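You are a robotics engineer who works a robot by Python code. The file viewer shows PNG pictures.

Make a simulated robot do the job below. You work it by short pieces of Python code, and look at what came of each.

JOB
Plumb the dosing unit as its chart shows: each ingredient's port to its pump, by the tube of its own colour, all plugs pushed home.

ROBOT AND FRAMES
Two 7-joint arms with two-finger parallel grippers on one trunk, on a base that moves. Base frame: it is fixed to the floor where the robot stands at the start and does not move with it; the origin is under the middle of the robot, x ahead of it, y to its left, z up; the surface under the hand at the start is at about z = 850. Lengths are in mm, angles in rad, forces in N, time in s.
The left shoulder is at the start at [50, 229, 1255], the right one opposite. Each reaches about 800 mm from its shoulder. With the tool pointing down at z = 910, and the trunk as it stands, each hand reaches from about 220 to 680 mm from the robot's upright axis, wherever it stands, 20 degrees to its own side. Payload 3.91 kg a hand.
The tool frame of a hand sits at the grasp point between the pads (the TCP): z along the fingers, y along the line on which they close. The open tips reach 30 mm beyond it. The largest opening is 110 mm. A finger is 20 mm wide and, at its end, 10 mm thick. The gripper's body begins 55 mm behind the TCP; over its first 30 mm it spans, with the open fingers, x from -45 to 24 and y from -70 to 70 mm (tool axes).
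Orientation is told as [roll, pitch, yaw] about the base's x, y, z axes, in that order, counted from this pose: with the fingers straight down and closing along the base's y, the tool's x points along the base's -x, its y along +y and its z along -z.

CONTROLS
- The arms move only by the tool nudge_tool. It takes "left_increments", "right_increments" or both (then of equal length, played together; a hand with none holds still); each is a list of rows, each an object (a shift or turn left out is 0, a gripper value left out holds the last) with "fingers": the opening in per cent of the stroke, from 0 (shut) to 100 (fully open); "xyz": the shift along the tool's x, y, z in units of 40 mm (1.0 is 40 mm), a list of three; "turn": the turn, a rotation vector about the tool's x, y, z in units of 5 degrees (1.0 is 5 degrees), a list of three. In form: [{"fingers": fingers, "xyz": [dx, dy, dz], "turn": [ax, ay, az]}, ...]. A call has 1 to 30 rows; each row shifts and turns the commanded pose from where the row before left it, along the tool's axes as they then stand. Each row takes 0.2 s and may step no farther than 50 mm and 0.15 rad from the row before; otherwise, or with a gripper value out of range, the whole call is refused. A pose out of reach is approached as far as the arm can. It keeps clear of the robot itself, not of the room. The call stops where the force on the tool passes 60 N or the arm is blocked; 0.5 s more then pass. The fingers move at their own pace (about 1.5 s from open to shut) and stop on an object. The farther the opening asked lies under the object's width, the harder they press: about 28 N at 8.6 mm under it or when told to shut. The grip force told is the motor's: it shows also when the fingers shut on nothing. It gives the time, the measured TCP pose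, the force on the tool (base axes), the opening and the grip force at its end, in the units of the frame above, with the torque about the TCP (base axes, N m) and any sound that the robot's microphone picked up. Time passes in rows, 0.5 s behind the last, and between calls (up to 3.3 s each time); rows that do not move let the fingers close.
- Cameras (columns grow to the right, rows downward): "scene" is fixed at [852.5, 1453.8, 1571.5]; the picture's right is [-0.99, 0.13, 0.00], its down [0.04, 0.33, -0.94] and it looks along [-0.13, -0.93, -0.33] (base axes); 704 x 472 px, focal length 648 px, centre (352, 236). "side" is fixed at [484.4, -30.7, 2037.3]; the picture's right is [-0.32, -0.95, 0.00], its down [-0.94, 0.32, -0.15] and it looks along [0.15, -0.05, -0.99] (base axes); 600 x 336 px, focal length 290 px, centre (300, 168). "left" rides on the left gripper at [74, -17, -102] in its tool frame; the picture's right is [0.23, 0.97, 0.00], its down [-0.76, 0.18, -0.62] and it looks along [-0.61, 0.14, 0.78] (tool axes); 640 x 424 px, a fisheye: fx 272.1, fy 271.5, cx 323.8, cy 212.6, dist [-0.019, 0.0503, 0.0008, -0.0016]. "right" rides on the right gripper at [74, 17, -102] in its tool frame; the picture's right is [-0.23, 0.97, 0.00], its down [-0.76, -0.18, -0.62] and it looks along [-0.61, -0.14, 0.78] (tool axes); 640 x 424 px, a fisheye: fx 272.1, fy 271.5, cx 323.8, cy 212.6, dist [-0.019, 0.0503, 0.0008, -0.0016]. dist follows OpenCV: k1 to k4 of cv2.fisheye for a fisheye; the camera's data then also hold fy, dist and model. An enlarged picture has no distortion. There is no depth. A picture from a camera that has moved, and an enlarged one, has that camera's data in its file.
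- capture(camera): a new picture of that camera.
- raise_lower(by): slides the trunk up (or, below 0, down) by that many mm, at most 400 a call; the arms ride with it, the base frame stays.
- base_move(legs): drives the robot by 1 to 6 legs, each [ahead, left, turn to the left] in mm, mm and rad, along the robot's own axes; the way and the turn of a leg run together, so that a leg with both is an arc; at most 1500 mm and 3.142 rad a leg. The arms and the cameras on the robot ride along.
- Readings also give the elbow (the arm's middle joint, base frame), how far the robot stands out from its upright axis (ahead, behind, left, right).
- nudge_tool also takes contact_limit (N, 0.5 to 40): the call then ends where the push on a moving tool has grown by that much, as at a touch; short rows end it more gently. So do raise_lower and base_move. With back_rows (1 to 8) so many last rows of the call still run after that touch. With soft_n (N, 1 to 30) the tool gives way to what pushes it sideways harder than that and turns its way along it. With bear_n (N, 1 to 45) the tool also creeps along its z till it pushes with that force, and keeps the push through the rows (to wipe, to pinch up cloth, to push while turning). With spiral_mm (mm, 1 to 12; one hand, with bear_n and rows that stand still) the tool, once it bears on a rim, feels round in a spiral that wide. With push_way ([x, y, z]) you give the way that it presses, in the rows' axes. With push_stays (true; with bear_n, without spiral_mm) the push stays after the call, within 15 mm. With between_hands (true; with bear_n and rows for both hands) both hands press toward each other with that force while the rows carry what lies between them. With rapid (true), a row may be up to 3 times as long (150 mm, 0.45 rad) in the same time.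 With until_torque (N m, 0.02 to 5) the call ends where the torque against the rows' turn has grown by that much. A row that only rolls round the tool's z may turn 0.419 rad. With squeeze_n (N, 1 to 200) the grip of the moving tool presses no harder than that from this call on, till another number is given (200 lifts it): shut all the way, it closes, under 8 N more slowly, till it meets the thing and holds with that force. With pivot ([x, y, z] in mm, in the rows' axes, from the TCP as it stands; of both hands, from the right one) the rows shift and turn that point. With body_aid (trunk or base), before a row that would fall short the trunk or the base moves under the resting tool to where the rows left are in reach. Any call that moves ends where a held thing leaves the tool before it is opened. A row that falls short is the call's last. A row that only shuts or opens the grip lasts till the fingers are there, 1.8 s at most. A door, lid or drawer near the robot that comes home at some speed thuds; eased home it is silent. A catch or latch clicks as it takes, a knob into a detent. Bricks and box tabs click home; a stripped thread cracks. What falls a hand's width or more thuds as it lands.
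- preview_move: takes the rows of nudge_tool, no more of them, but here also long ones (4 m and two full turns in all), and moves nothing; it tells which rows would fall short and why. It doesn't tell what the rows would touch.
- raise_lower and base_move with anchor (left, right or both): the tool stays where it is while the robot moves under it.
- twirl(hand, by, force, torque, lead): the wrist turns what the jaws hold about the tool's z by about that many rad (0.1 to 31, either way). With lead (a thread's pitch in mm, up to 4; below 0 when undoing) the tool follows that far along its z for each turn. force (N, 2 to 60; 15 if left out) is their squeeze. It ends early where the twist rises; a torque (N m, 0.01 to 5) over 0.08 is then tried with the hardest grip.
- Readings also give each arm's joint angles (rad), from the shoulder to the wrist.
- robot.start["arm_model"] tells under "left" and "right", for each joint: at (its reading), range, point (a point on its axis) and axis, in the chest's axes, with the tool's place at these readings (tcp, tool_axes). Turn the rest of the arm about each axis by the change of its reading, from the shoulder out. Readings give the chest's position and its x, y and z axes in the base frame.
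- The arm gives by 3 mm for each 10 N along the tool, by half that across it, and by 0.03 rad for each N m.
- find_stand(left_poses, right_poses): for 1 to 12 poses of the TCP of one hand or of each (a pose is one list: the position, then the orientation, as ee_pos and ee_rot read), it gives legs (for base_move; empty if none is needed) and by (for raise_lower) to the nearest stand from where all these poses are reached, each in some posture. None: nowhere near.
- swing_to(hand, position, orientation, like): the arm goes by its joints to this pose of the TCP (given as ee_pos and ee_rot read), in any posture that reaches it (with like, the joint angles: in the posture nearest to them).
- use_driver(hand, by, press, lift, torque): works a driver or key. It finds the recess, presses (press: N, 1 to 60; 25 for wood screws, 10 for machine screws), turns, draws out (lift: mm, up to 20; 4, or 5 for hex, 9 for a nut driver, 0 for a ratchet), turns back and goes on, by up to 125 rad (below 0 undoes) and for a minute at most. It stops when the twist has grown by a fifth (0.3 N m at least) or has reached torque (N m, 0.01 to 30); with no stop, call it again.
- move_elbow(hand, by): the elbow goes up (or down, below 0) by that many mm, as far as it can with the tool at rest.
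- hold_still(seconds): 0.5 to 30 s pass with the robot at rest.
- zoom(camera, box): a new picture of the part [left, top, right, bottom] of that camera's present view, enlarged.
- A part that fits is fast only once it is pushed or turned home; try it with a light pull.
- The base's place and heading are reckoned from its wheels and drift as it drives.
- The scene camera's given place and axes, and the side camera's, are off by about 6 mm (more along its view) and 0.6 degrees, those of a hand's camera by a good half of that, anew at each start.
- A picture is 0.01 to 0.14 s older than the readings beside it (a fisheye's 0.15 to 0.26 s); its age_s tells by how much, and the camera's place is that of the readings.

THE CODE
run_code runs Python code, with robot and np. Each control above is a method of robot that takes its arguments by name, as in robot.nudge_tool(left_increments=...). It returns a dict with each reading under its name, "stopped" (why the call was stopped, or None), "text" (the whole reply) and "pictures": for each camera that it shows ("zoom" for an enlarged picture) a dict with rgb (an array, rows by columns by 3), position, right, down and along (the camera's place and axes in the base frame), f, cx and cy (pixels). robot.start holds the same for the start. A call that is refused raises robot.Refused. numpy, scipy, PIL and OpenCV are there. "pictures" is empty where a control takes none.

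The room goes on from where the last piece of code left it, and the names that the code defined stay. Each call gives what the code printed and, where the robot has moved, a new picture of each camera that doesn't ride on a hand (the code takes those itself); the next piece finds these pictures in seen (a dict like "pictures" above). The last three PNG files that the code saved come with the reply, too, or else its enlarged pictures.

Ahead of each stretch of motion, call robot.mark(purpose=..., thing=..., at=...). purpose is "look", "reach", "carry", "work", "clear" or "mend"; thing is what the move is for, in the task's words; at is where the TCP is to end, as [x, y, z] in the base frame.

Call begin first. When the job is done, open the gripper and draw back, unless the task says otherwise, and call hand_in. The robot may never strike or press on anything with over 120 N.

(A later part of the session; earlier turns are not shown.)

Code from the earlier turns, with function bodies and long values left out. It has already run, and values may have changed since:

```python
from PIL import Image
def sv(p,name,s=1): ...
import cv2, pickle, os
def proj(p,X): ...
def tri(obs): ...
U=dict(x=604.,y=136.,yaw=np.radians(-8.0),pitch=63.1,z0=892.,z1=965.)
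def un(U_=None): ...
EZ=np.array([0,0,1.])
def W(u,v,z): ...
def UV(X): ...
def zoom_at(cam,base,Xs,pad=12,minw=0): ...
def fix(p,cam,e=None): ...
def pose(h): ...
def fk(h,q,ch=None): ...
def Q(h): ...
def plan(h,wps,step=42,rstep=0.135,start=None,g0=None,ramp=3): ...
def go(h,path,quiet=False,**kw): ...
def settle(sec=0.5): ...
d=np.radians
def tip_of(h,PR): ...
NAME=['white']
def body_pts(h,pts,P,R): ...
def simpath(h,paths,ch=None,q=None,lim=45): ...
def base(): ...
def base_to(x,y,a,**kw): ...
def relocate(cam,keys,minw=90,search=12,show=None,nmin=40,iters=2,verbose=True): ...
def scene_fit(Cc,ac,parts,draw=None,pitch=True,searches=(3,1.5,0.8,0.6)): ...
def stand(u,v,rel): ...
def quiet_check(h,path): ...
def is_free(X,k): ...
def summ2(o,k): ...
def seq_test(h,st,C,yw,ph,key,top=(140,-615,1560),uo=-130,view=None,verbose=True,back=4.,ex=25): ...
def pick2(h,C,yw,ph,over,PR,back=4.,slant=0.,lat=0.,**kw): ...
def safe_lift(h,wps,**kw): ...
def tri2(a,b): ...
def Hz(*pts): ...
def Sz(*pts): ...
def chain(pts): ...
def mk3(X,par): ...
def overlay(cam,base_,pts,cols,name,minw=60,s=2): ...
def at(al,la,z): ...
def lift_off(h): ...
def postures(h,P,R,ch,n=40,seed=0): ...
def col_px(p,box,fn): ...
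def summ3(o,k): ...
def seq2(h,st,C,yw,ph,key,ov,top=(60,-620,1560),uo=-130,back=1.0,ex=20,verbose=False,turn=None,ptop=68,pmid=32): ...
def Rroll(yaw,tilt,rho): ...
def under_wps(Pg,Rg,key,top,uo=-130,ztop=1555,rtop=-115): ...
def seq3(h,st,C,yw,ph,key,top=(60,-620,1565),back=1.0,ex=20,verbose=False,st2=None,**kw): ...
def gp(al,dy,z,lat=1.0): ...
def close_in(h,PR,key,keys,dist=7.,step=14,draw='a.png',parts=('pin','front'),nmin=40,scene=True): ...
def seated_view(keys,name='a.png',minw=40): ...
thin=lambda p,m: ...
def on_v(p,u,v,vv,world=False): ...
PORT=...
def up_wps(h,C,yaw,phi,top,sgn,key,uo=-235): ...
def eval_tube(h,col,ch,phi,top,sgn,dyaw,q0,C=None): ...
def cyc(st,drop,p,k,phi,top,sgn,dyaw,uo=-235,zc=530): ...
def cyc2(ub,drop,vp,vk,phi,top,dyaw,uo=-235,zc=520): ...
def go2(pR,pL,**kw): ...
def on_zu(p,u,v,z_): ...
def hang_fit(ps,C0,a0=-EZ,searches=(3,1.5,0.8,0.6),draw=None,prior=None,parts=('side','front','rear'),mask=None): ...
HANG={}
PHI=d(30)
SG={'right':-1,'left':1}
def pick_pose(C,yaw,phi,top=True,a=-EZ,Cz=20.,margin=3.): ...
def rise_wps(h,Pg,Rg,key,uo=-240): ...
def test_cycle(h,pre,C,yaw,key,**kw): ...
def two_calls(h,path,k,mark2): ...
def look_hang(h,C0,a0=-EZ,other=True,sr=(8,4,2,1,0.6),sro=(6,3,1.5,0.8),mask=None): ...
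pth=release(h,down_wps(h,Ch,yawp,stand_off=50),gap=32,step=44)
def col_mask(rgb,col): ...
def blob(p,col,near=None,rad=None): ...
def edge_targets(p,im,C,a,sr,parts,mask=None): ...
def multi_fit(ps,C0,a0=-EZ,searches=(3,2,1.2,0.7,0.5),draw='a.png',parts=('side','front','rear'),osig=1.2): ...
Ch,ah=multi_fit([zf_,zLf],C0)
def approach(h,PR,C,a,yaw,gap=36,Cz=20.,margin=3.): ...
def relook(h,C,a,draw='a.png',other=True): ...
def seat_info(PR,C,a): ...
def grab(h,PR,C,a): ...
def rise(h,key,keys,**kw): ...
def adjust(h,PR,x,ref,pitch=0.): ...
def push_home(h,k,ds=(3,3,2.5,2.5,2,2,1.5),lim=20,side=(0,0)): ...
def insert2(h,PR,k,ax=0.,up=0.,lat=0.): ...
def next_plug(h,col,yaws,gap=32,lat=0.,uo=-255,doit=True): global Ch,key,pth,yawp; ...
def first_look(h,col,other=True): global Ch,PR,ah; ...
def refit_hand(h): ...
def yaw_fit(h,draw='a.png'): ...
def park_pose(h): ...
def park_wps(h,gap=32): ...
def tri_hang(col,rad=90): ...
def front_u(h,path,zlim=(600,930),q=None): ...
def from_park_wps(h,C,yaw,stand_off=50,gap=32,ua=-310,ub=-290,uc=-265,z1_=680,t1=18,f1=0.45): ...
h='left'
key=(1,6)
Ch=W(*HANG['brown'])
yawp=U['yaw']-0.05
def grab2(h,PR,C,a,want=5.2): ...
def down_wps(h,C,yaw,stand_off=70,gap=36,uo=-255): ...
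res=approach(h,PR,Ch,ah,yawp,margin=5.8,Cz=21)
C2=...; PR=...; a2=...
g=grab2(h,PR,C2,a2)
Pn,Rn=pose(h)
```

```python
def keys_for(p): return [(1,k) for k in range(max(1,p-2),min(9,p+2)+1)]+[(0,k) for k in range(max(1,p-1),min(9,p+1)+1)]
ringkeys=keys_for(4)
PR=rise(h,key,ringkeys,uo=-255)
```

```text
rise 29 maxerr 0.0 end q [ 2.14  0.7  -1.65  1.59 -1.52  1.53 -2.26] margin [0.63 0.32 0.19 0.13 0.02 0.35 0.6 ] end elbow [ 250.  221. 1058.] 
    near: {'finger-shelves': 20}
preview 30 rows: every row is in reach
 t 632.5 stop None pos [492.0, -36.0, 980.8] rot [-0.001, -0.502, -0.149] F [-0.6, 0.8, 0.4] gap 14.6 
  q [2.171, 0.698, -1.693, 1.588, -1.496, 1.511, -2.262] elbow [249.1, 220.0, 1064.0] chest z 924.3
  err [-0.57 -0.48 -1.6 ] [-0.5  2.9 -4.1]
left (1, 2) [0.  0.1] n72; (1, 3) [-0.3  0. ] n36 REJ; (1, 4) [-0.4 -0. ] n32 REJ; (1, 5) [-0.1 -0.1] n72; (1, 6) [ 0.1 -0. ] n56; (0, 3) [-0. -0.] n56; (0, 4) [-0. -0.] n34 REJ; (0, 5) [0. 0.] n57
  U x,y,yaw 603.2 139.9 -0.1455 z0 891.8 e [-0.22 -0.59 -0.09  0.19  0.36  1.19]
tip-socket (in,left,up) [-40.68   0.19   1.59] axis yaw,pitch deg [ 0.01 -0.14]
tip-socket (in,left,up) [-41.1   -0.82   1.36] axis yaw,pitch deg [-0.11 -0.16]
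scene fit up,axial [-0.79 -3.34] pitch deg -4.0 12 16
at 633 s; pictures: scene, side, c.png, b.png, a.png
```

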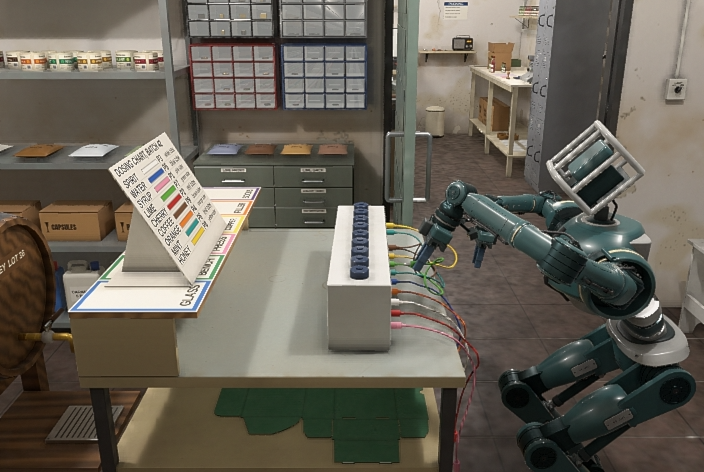

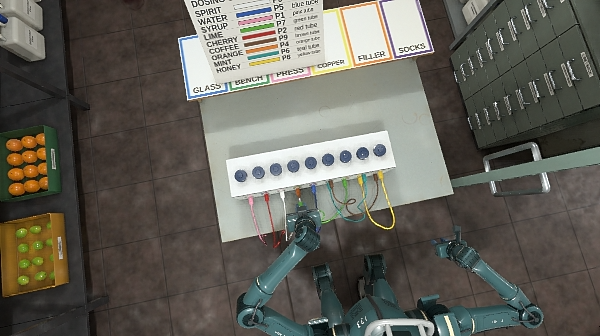

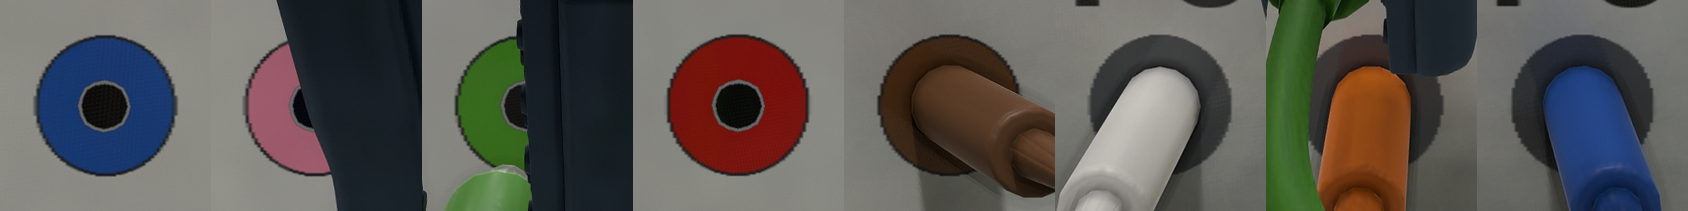

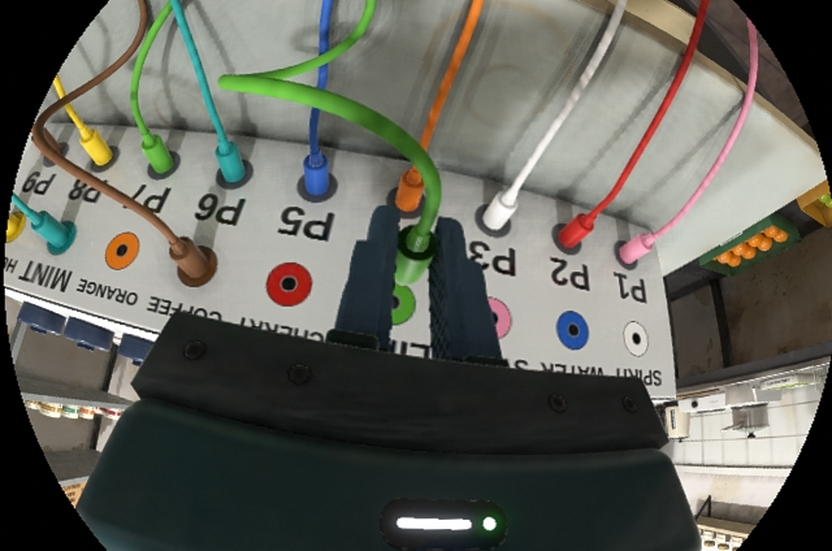

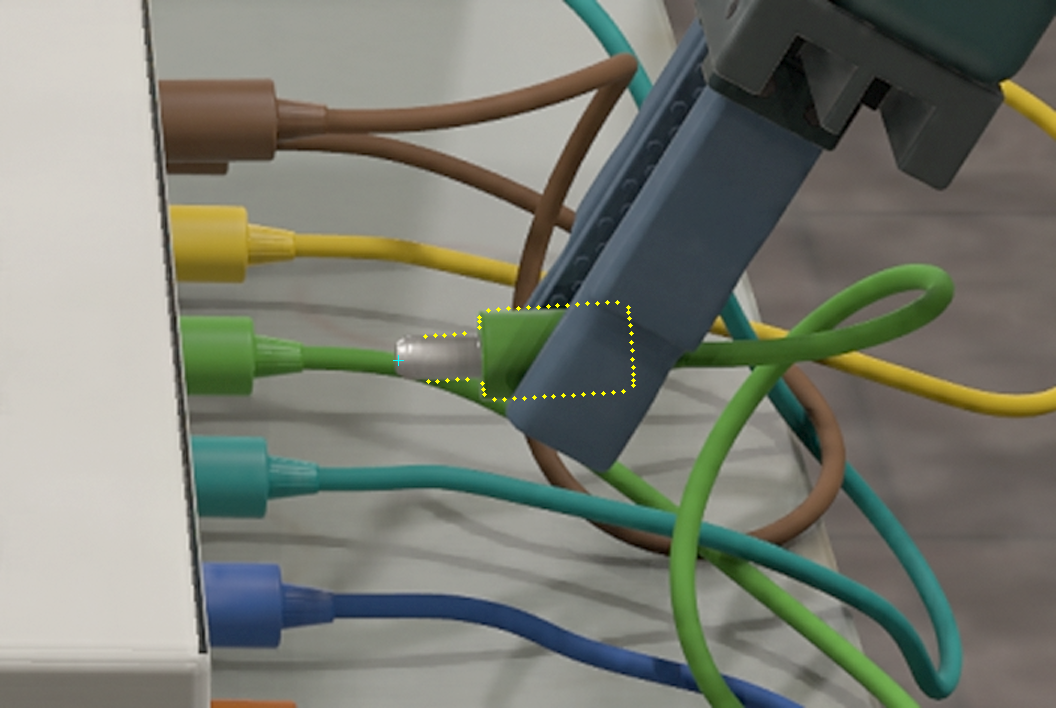

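```python
tp,aw=tip_of(h,PR); x=scene_fit(tp-28*aw,aw,('pin','front'),draw='a.png',pitch=False,searches=(4,2,1,0.6)); print(x)
adjust(h,PR,x[:2],[-1.2,-1.45])
PR=close_in(h,PR,key,ringkeys)
```

```text
scene fit up,axial [-0.75 -2.97] pitch deg 0.0 15 16
[-0.75 -2.97  0.  ]
INH (array([-7.23,  0.  , 19.96]), array([-0.88,  0.  ,  0.48]))
INH [-5.9   0.   19.23] front margin 4.2
 t 634.2 stop None pos [527.7, -42.9, 978.2] rot [0.002, -0.51, -0.145] F [-0.3, -0.7, 0.6] gap 14.6 
  q [2.145, 0.627, -1.723, 1.442, -1.503, 1.466, -2.335] elbow [260.0, 199.6, 1060.9] chest z 924.5
left (1, 2) [ 0.1 -0.1] n72; (1, 3) [-0.  0.] n72; (1, 4) [-0.3 -0. ] n25 REJ; (1, 5) [0. 0.] n72; (1, 6) [ 0. -0.] n59; (0, 3) [ 0. -0.] n56; (0, 4) [-0.  0.] n41; (0, 5) [0. 0.] n57
  U x,y,yaw 603.3 139.8 -0.1458 z0 891.8 e [ 0.45 -0.68  0.21  0.36  0.89 -0.6 ]
tip-socket (in,left,up) [-6.59 -1.35  0.53] axis yaw,pitch deg [0.07 0.17]
tip-socket (in,left,up) [-5.67 -2.5  -0.32] axis yaw,pitch deg [0.04 0.24]
  clearance {'finger-unit': 24}
scene fit up,axial [-1.31 -1.94] pitch deg -0.0 12 16
at 635 s; pictures: scene, side, a.png, b.png
```

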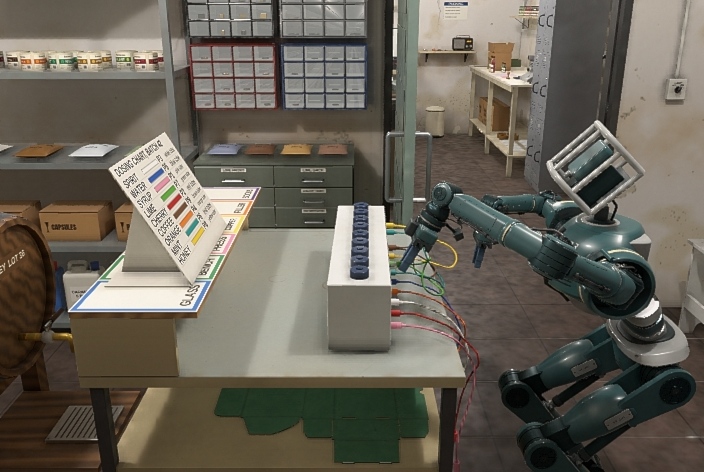

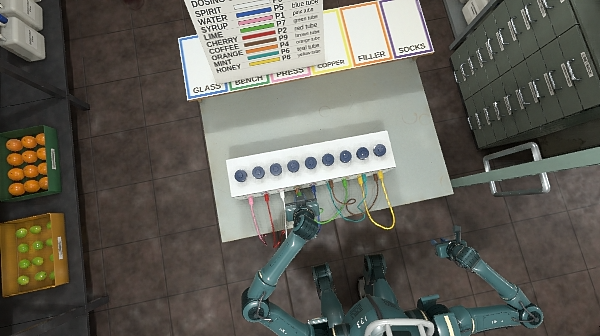

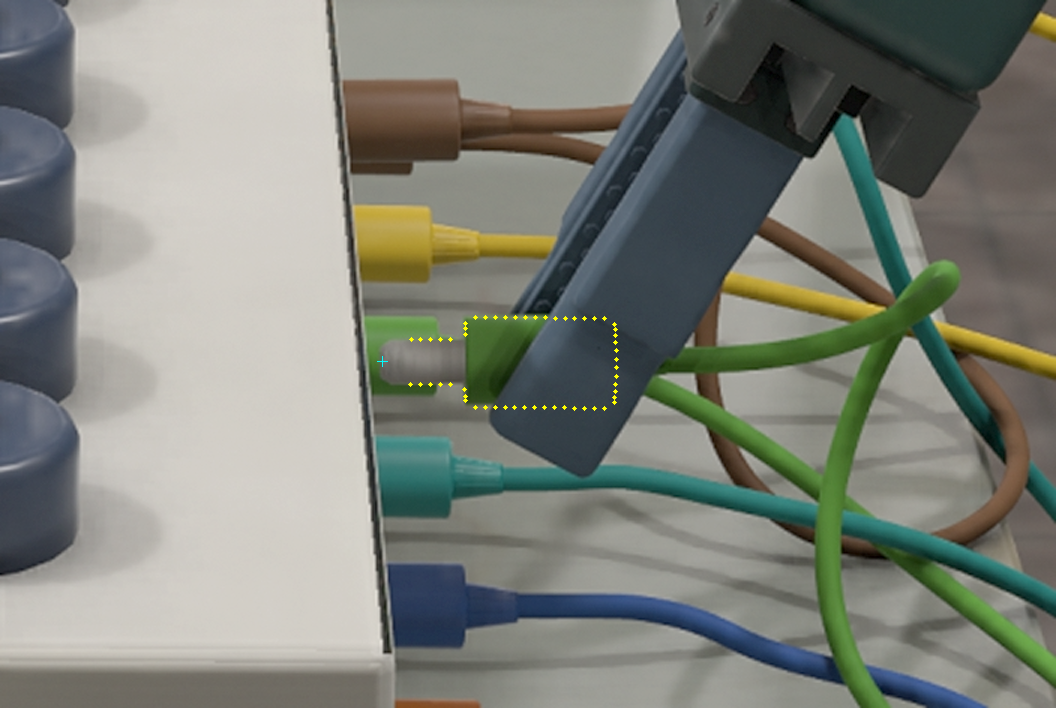

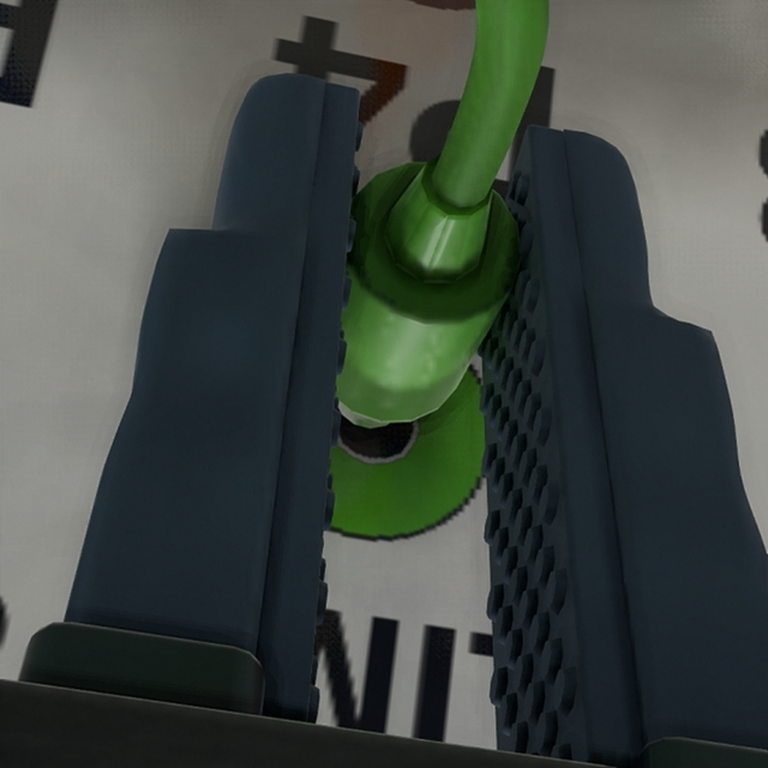

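```python
ok=insert2(h,PR,key,lat=0.,ax=-0.3); print(ok); seated_view([(1,4),(1,6),(0,7)],'c.png',minw=60)
b=robot.capture(camera=h)['pictures'][h]; sv(b,'b.png',1.3)
```

```text
feel: stop False F [-2.54 -0.58 -0.1 ] depth 5.6
tip-socket (in,left,up) [ 6.73 -0.16  0.08] axis yaw,pitch deg [ 0.04 -0.16]
  push F [-6.92  1.01  0.4 ] stop True ['heard: snap']
tip-socket (in,left,up) [15.96 -0.83  0.01] axis yaw,pitch deg [-0.05 -0.79]
  pull F [0.93 1.96 2.4 ] []
  pull F [7.87 1.46 1.6 ] []
tip-socket (in,left,up) [15.24 -0.03 -0.28] axis yaw,pitch deg [0.24 0.3 ]
True
at 640 s; pictures: scene, side, c.png, b.png
```

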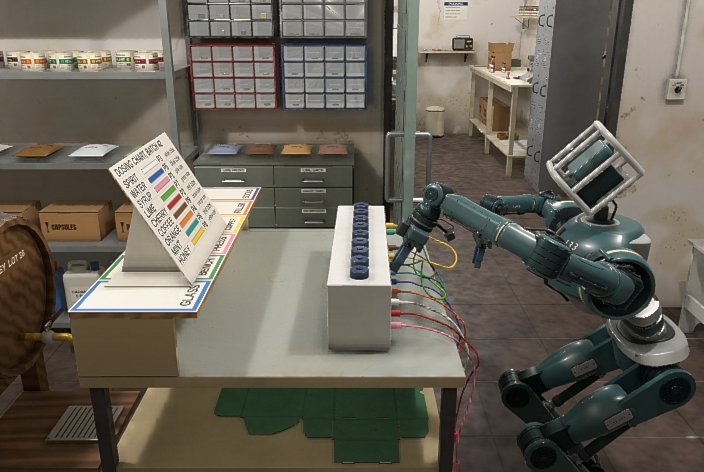

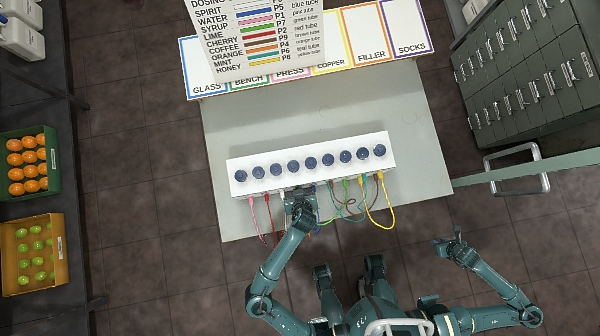

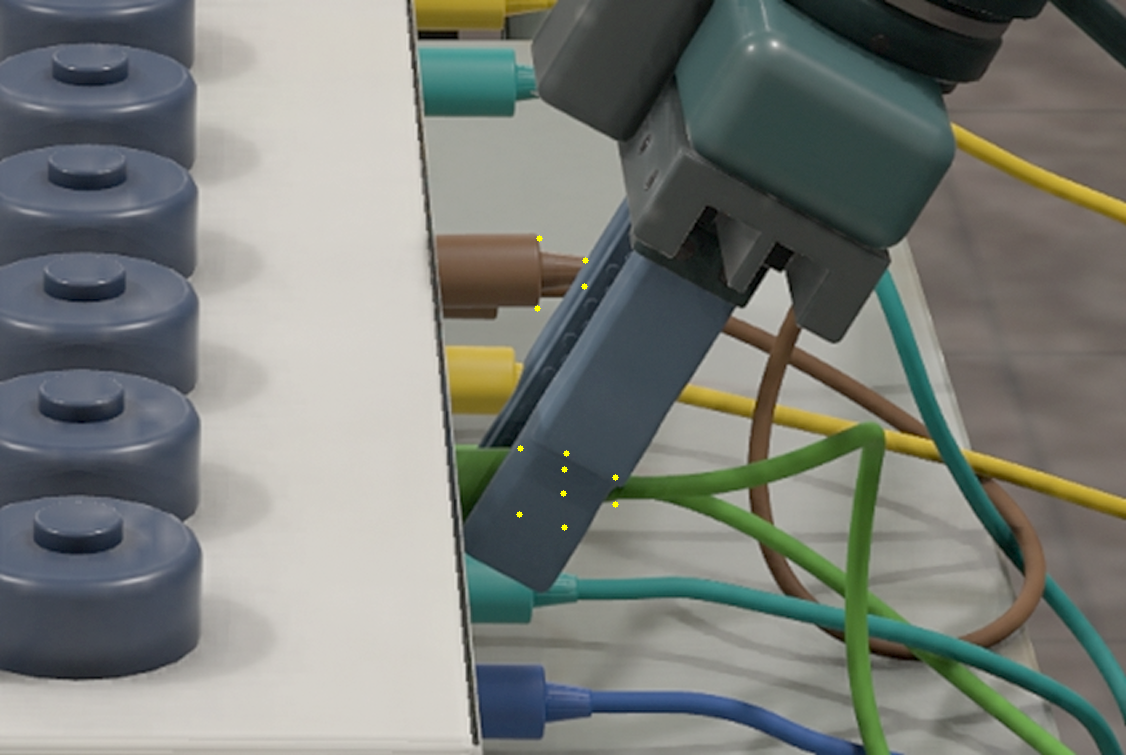

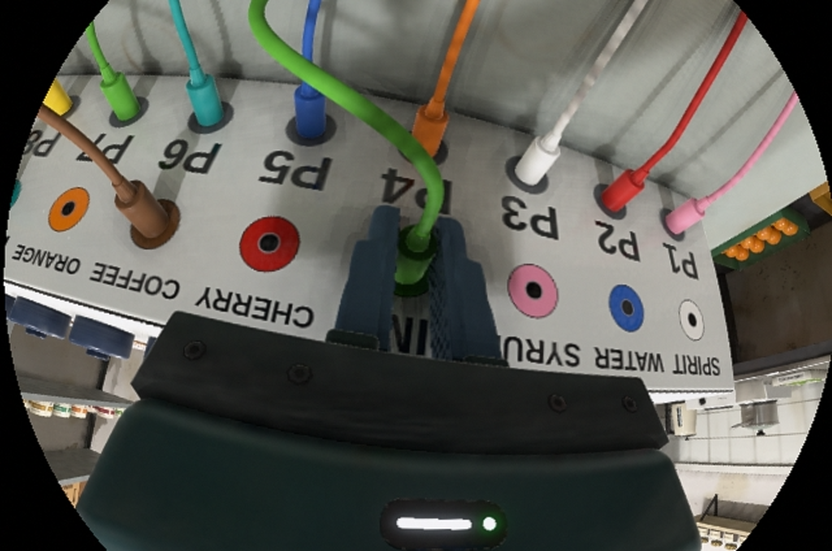

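```python
def release(h,wps,gap=32,**pk):
    P,R=pose(h); n,t=un(); e=0.8+RELAX[0]
    path=[(P+n*e,R,None),(P+n*e,R,gap),(P+n*e,R,gap)] if RELAX[0]>1 else [(P+n*e,R,gap),(P+n*e,R,gap)]
    return path+plan(h,[(P-R[:,2]*38-n*4,R,gap)]+wps,start=(P+n*e,R),**pk)
RELAX=[1.7]
res=next_plug(h,'blue',[0.15,0.25,0.05,0.35],uo=-255,doit=False); print(yawp and yawp-U['yaw']); print(front_u(h,pth,zlim=(700,930))); q_=simpath(h,[('down',pth)])
Pg,Rg,inh=pick_pose(Ch,yawp or U['yaw']+0.15,PHI); up=plan(h,rise_wps(h,Pg,Rg,key),start=(Pg,Rg)); simpath(h,[('up',up)],q=q_)
```

```text
0.15 (False, 11, 23, 'left hand would fall short: row 7, 8, 9, 10, 11, 12, 13, 14, 15, 16, 17, 18, 19, 20, 21 (row 7: joint 4 at its end (1 is at the shoulder); short by 25.0 mm and 0.14 rad; ')
0.25 (False, 11, 23, 'left hand would fall short: row 7, 8, 9, 10, 11, 15, 16, 17, 18, 19, 20 (row 7: joint 4 at its end (1 is at the shoulder); short by 24.0 mm and 0.14 rad; another posture ')
0.05 (False, 11, 23, 'left hand would fall short: row 7, 8, 9, 10, 11, 12, 13, 14, 15, 16, 17 (row 7: joint 4 at its end (1 is at the shoulder); short by 30.0 mm and 0.157 rad; another posture')
0.35 (False, 11, 23, 'left hand would fall short: row 7, 8, 9, 16, 17, 18, 19 (row 7: joint 4 at its end (1 is at the shoulder); short by 12.0 mm and 0.07 rad; another posture of the arm reach')
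None
{'upper': (-212, -146, 893), 'finger': (-215, -235, 924), 'body': (-261, -266, 926), 'box': (-303, -216, 916), 'wrist': (-296, -322, 702), 'fore': (-220, -146, 893), 'cam': (-272, -308, 742), 'elbow': (-204, -146, 893)}
down 33 maxerr 16.8 end q [ 1.25  0.1  -2.37  1.84 -2.83  1.82  2.59] margin [0.61 0.47 0.2  0.03 0.03 0.16 0.42] end elbow [304.  43. 812.] 
    near: {'finger-unit': 1, 'body-unit': 41, 'box-unit': 42}
up 28 maxerr 31.3 end q [ 2.1   0.96 -1.6   1.54 -1.56  1.57 -2.56] margin [0.71 0.59 0.12 0.06 0.03 0.31 0.45] end elbow [ 217.  283. 1023.] 
    near: {'finger-shelves': 25}
at 640 s; pictures: scene, side
```

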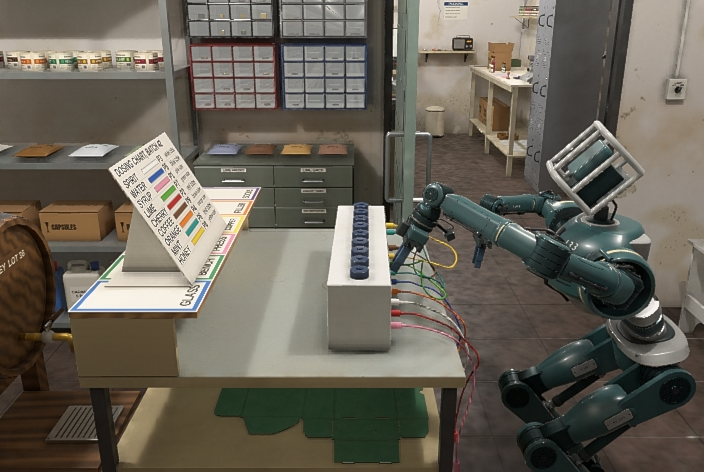

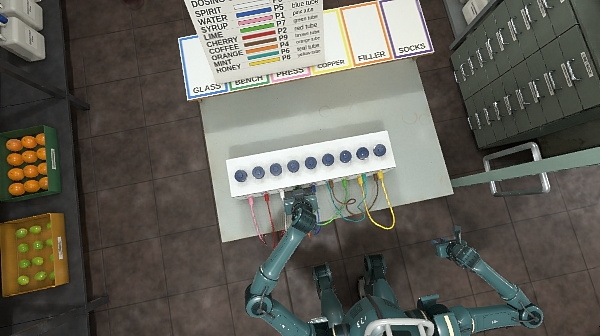

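```python
HANG.setdefault('red',(-178,-76,545)); HANG.setdefault('pink',(-171,10,512))
bu,bv,_=UV(base()[0]); print('base now',bu,bv)
import contextlib
@contextlib.contextmanager
def as_if(u,v):
    n,t=un(); dv=n*(u-bu)+t*(v-bv); keep=dict(U); U['x']-=dv[0]; U['y']-=dv[1]
    try: yield
    finally: U.update(keep)
def down_from(h,start,C,yaw,stand_off=50,gap=32,uo=-262):
    u1,v1,z1=UV(start[0]); Pg,Rg,_=pick_pose(C,yaw,PHI); hh=np.array([np.cos(yaw),np.sin(yaw),0]); Pp=Pg-hh*stand_off; u0,v0,z0=UV(Pp); y0=U['yaw']; dy=yaw-y0; sg=SG[h]
    return [(W(uo+15,v1+0.45*(v0-v1),965),Rroll(y0+dy*0.3,d(33),sg*d(115)),gap),
            (W(uo-15,v1+0.85*(v0-v1),770),Rroll(y0+dy*0.7,d(48),sg*d(52)),gap),(Pp-hh*10+EZ*60,Rroll(yaw,np.pi/2-PHI-d(3),sg*d(6)),gap),(Pp,Rg,gap)]
hov=(W(-190,-200,1025),Rroll(U['yaw'],d(31),d(160)))
pre0=plan('left',[hov+(None,)])
for uL,vL in((-623,-140),(-635,-140),(-635,-120),(-635,-160)):
    with as_if(uL,vL):
        out=[]
        for col,dys in(('blue',(-0.05,-0.15)),('white',(0.05,0.15))):
            for dy in dys:
                C=W(*HANG[col]); pre=pre0+plan('left',down_from('left',hov,C,U['yaw']+dy),start=hov); ok=test_cycle('left',pre,C,U['yaw']+dy,(1,PORT[col][1]),uo=-255); out.append((col,dy,ok[0]))
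                if ok[0]: break
        for col,dys in(('orange',(-0.1,-0.2,-0.3)),('red',(0.,-0.1,0.1)),('pink',(0.05,0.15,0.25))):
            for dy in dys:
                C=W(*HANG[col]); pre=plan('right',from_park_wps('right',C,U['yaw']+dy,ua=-315,ub=-300,z1_=660,t1=18)); ok=test_cycle('right',pre,C,U['yaw']+dy,(1,PORT[col][1]),uo=-255); out.append((col,dy,ok[0] or ok[3][28:110]))
                if ok[0]: break
    print(uL,vL,out)
ps_=[fix(seen['scene'],'scene'),fix(seen['side'],'side')]; X,e=tri([(ps_[0],457,258),(ps_[1],389,227)]); print('yellow apex',UV(X),e)
P,R=pose('right'); print(max((round(UV(X)[0]+r_),nm,UV(X).round().tolist()) for X,r_,nm in body_pts('right',fk('right',Q('right'))[2],P,R)))
```

```text
base now -622.8924255800192 -384.7138273073507
-623 -140 [('blue', -0.05, True), ('white', 0.05, True), ('orange', -0.1, ' row 6, 7, 19 (row 6: joint 4 at its end (1 is at the shoulder); short by 24.0 mm '), ('orange', -0.2, True), ('red', 0.0, True), ('pink', 0.05, True)]
-635 -140 [('blue', -0.05, True), ('white', 0.05, True), ('orange', -0.1, True), ('red', 0.0, True), ('pink', 0.05, True)]
-635 -120 [('blue', -0.05, True), ('white', 0.05, True), ('orange', -0.1, ' row 18, 19 (row 18: joint 4 at its end (1 is at the shoulder); short by 31.0 mm a'), ('orange', -0.2, True), ('red', 0.0, True), ('pink', 0.05, True)]
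-635 -160 [('blue', -0.05, True), ('white', 0.05, True), ('orange', -0.1, True), ('red', 0.0, True), ('pink', 0.05, ' row 9, 10 (row 9: joint 2, 5 at its end (1 is at the shoulder); short by 9.0 mm a'), ('pink', 0.15, True)]
yellow apex [-221.08 -524.4   854.62] [3.2, 3.2]
(-248, 'cam', [-268.0, -765.0, 896.0])
at 640 s; pictures: scene, side
```

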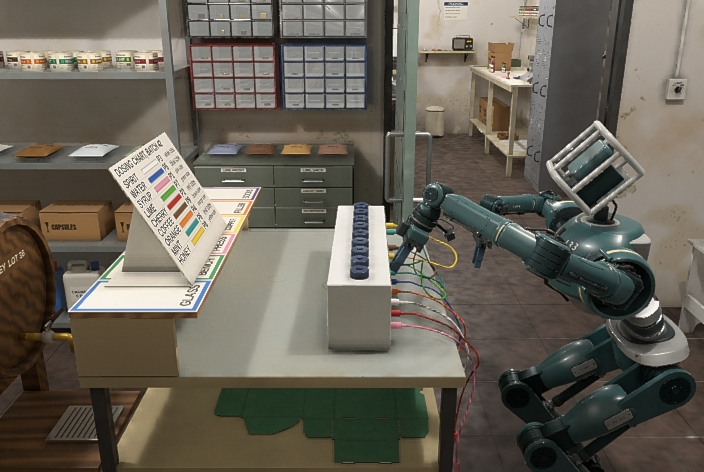

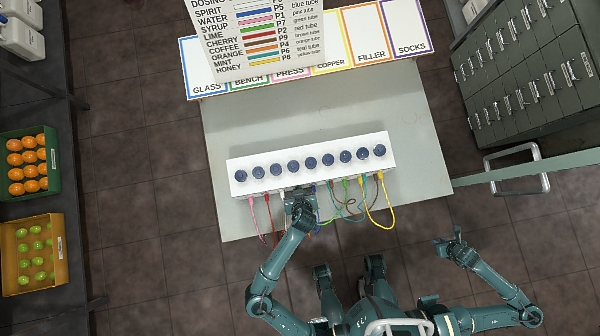

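```python
hov=(W(-150,-195,1030),Rroll(U['yaw'],d(31),d(172)))
pth=release('left',[hov+(32,)],gap=32,step=40); RELAX[0]=0
with as_if(-635,-140): hov2=(W(-150,-195,1030),hov[1])
print(quiet_check('left',pth+[hov2+(None,)]))
robot.mark(purpose='clear',thing='green plug in its port',at=[float(v) for v in hov[0]])
r=go('left',pth); print([l for l in r['text'].split('\n') if 'heard' in l])
seated_view([(1,4),(1,6),(0,7)],'c.png',minw=60)
```

```text
(True, 'every row is in reach')
 t 642.0 stop None pos [425.0, -30.4, 1031.6] rot [-0.081, -0.528, 0.006] F [-0.3, 0.4, 0.7] gap 31.7 
  q [2.323, 0.766, -1.639, 1.749, -1.401, 1.62, -2.032] elbow [218.4, 241.9, 1085.4] chest z 924.7
  err [-1.53  0.98  1.6 ] [ 2.   7.2 -9.5]
[]
at 642 s; pictures: scene, side, c.png
```

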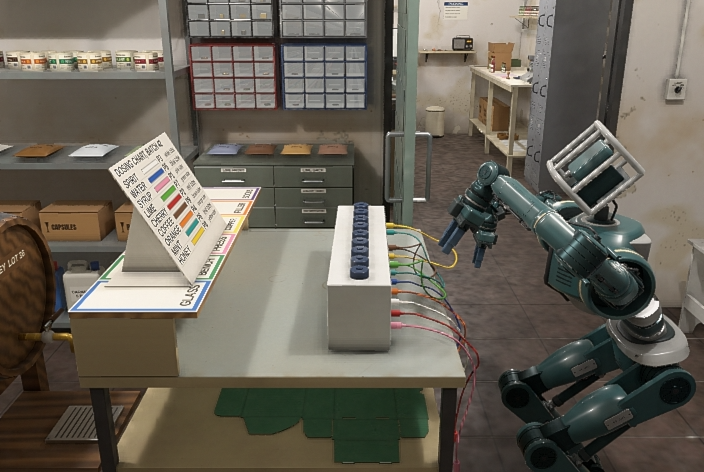

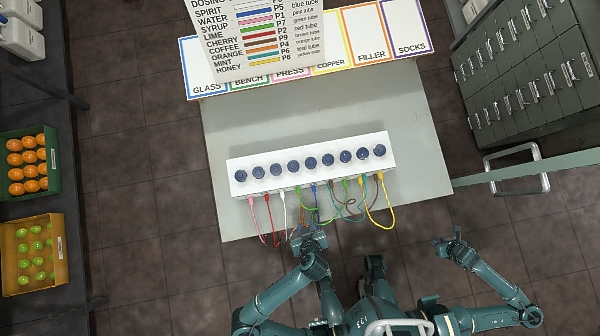

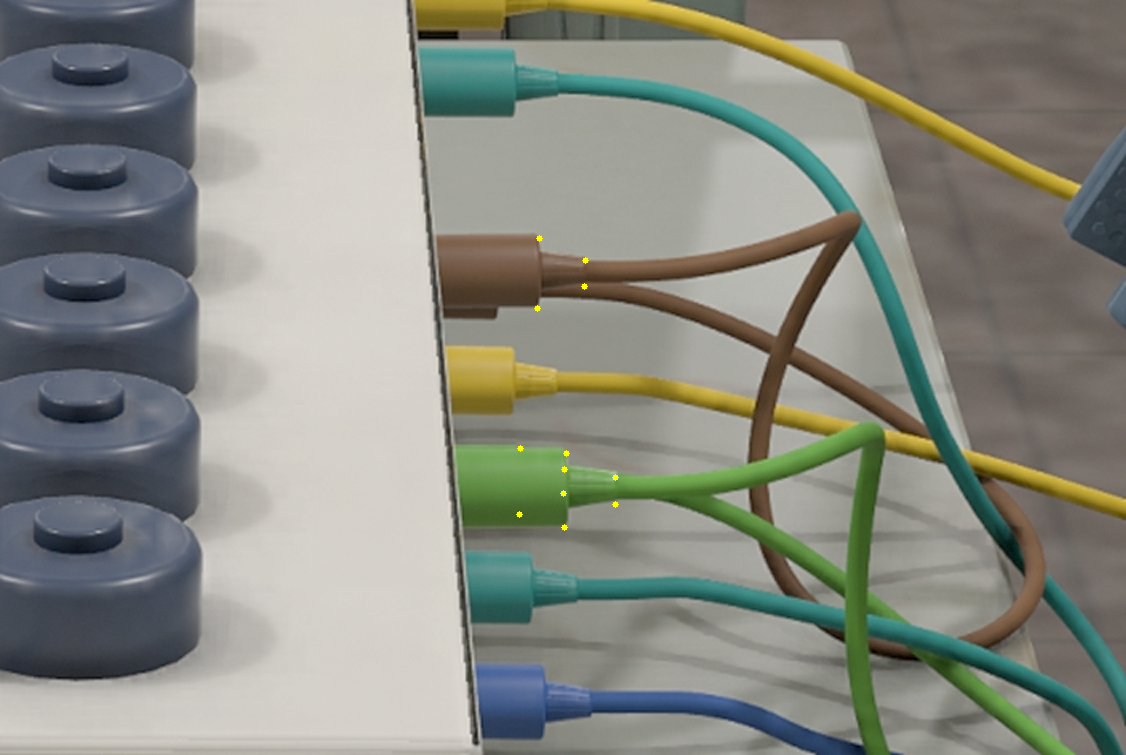

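```python
robot.mark(purpose='reach',thing='blue tube, free plug',at=[float(v) for v in pick_pose(W(*HANG['blue']),U['yaw']-0.05,PHI)[0]])
r=base_to(*stand(-635,-140,0),anchor='left'); settle()
si,b=relocate('left',[(1,k) for k in(1,2,3,4,5,6,7)]+[(0,k) for k in(3,4,5)],iters=3,show='c.png',search=16); sv(b,'b.png',1.3)
print('base',UV(base()[0]),base()[1]-U['yaw'],'left',UV(pose('left')[0]),'right',UV(pose('right')[0]),Q('left'))
```

```text
base [-49.0, 91.0, -0.147] stop None t 647.5 stands out [507.0, 295.0, 295.0, 601.0] L [422.6, -32.2, 1031.4] R [189.5, -307.7, 772.3]
  > stops so far: 1
left (1, 1) [-0.1  0.1] n72; (1, 2) [0.  0.1] n38 REJ; (1, 3) [ 0.5 -0. ] n41; (1, 4) [-0.2  0. ] n37 REJ; (1, 5) [0. 0.] n72; (1, 6) [0. 0.] n55; (1, 7) [ 0.1 -0. ] n72; (0, 3) [-0.1 -0.1] n42; (0, 4) [ 0. -0.] n56; (0, 5) [-0.1 -0. ] n51
  U x,y,yaw 601.2 139.6 -0.1469 z0 891.8 e [-0.03  0.17 -0.06 -0.08 -0.12 -0.25]
base [-636.12 -143.22    0.  ] -0.00011833838393671137 left [-151.51 -196.46 1031.1 ] right [-341.91 -502.93  772.2 ] [ 2.29  0.04 -1.62  1.27 -1.38  1.58 -1.78]
at 648 s; pictures: scene, side, b.png
```

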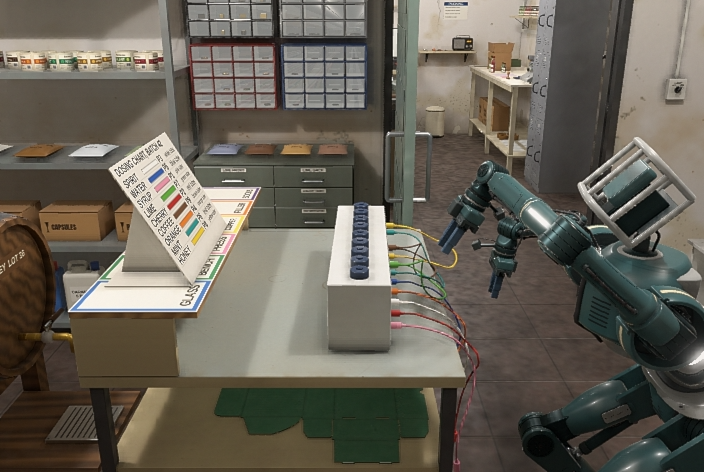

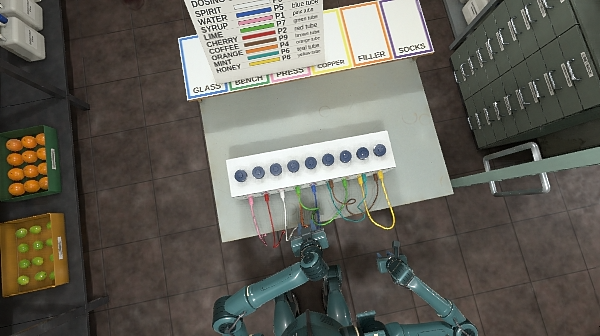

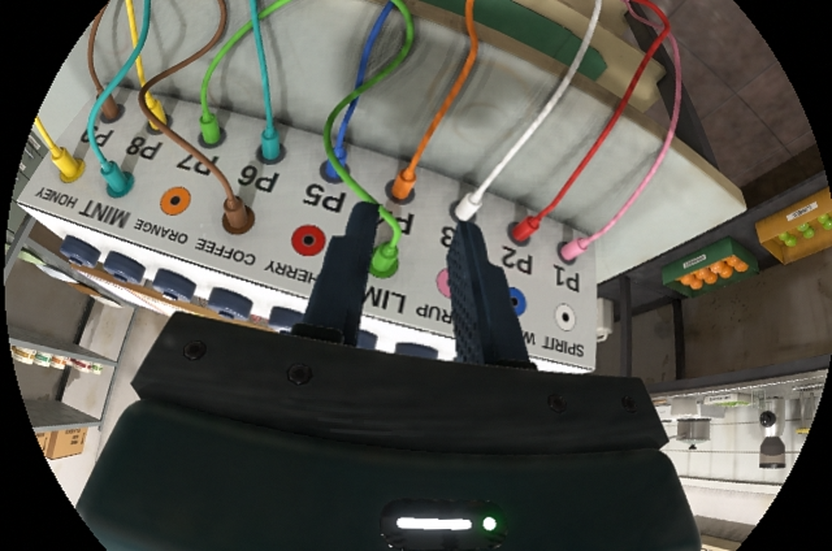

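```python
h='left'; NAME[0]='blue'; key=(1,2); Ch=W(*HANG['blue']); yawp=U['yaw']-0.05
bo=robot.capture(camera='right')['pictures']['right']; sv(bo,'b.png',1.3)
zo=fix(zoom_at('right',fix(bo,'right'),np.array([Ch+EZ*80,Ch-EZ*60]),pad=10,minw=90),'right'); im=zo['rgb'].astype(np.uint8).copy()
for c_ in('blue','orange','white','red','pink'):
    q_=proj(zo,W(*HANG[c_]))[0]; cv2.circle(im,(int(q_[0]),int(q_[1])),4,(255,0,255),1)
Image.fromarray(im).save('a.png')
pth=plan(h,down_from(h,pose(h),Ch,yawp,uo=-268),step=44); print(test_cycle(h,pth,Ch,yawp,key,uo=-255),quiet_check(h,pth)); print(front_u(h,pth,zlim=(700,930)))
```

```text
(True, 13, 24, 'every row is in reach') (True, 'every row is in reach')
{'finger': (-223, -232, 930), 'body': (-273, -250, 924), 'box': (-304, -195, 918), 'wrist': (-307, -260, 706), 'fore': (-251, -25, 905), 'cam': (-275, -252, 702), 'upper': (-243, -25, 905), 'elbow': (-235, -25, 905)}
at 648 s; pictures: scene, side, b.png, a.png
```

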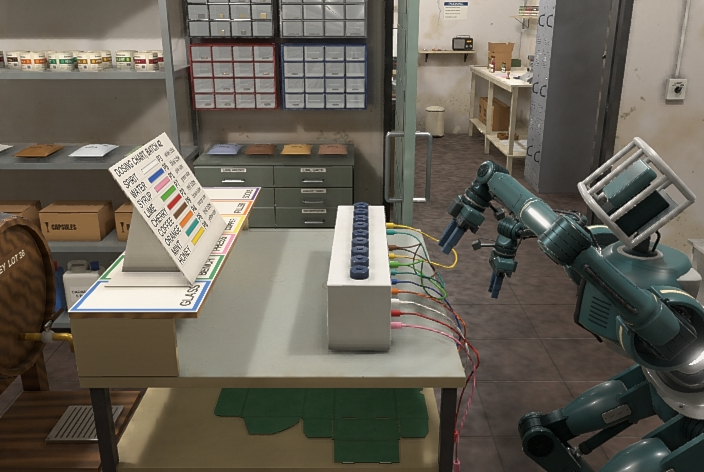

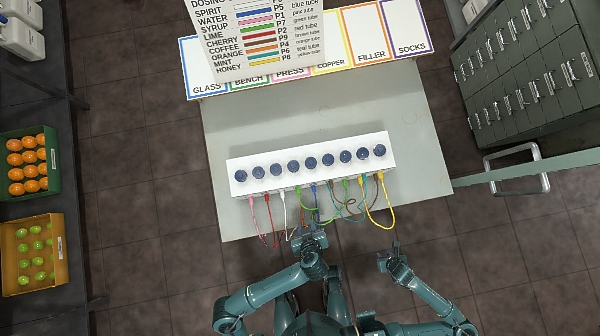

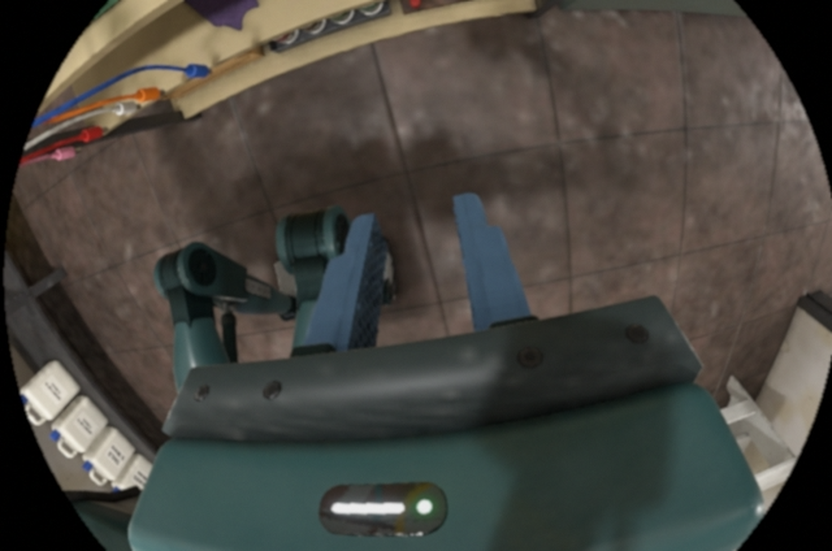

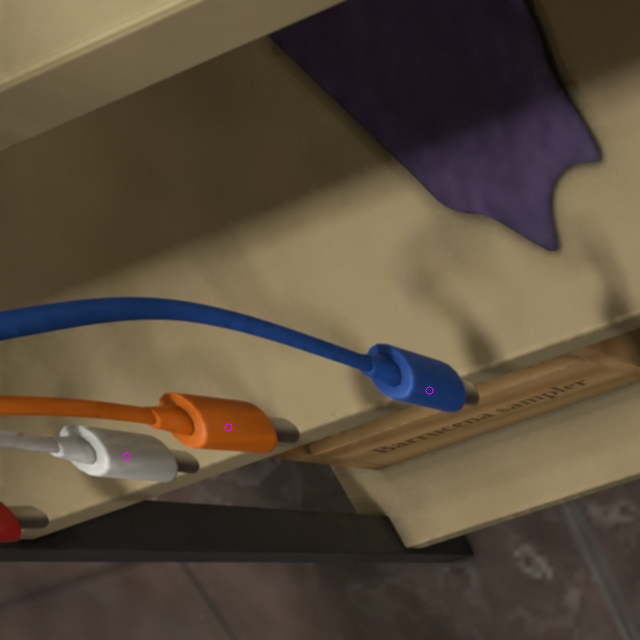

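```python
r=go(h,pth)
if not r['stopped']:
    settle(); first_look(h,'blue')
```

```text
t 653.4 stop None pos [323.9, -91.8, 530.5] rot [0.002, 1.041, 2.945] F [0.5, 0.3, -0.2] gap 31.7 
  q [1.201, -0.358, -2.321, 1.41, -2.815, 1.532, 2.295] elbow [278.8, 150.2, 809.8] chest z 924.8
  err [-2.85 -1.27  0.15] [ 0.2  6.3 -1.4]
tri [-169.2 -269.6  521. ] [0.4, 0.4] blobs 65 26
hang [-170.7 -269.   517.5] axis(u,v) [-0.5  1.6] other off [ 1.9  0.1 -1.2]
at 654 s; pictures: scene, side, b.png, a.png
```

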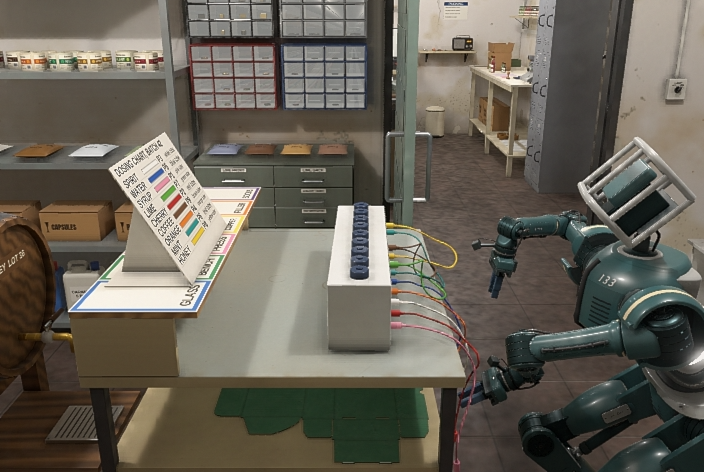

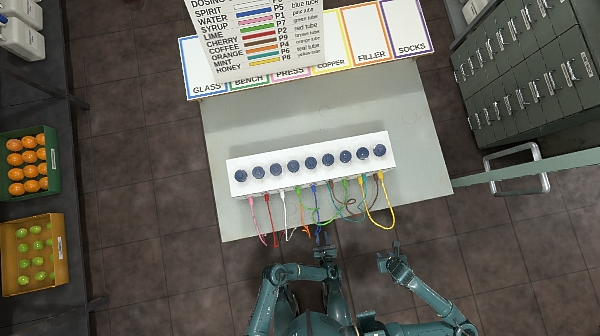

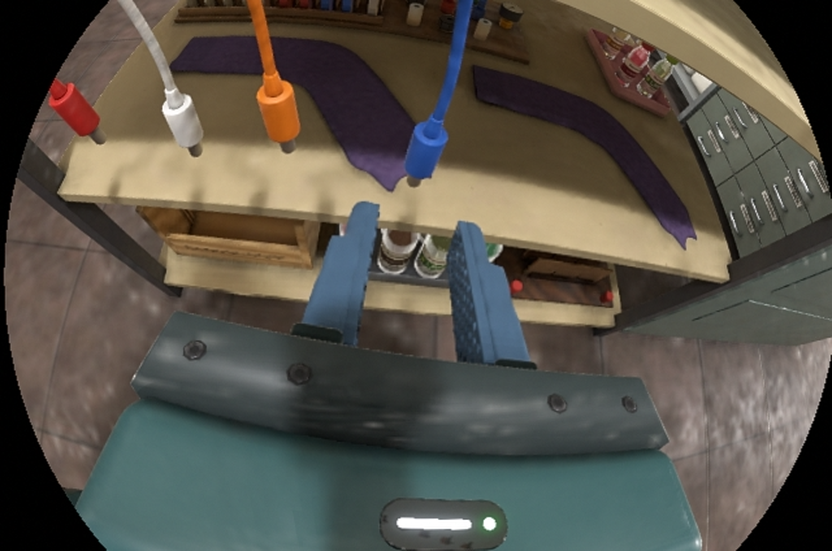

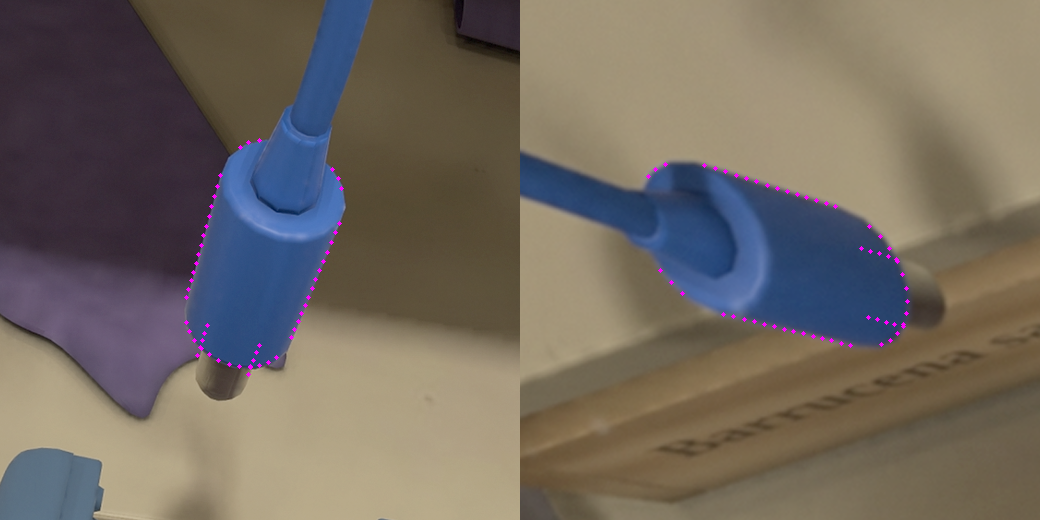

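```python
res=approach(h,PR,Ch,ah,yawp,margin=5.8,Cz=21)
if res is not None:
    ps,PR=relook(h,Ch,ah); C2,a2=multi_fit(ps[:1],Ch,ah,searches=(2,1.2,0.7,0.5)); seat_info(PR,C2,a2)
    b=robot.capture(camera=h)['pictures'][h]; sv(b,'b.png',1.3)
```

```text
preview 5 rows: every row is in reach
 t 655.2 stop None pos [380.5, -100.7, 534.7] rot [0.001, 1.047, 2.943] F [-0.4, -0.3, -0.5] gap 31.7 
  q [1.23, -0.328, -2.297, 1.279, -2.81, 1.382, 2.225] elbow [284.2, 160.0, 815.3] chest z 924.8
hang [-170.3 -269.5  517.8] axis(u,v) [-1.9  1.7] other off []
in tool [-8.7  1.2 19.5] [-0.88 -0.03  0.47] front margin 6.9
at 656 s; pictures: scene, side, a.png, b.png
```

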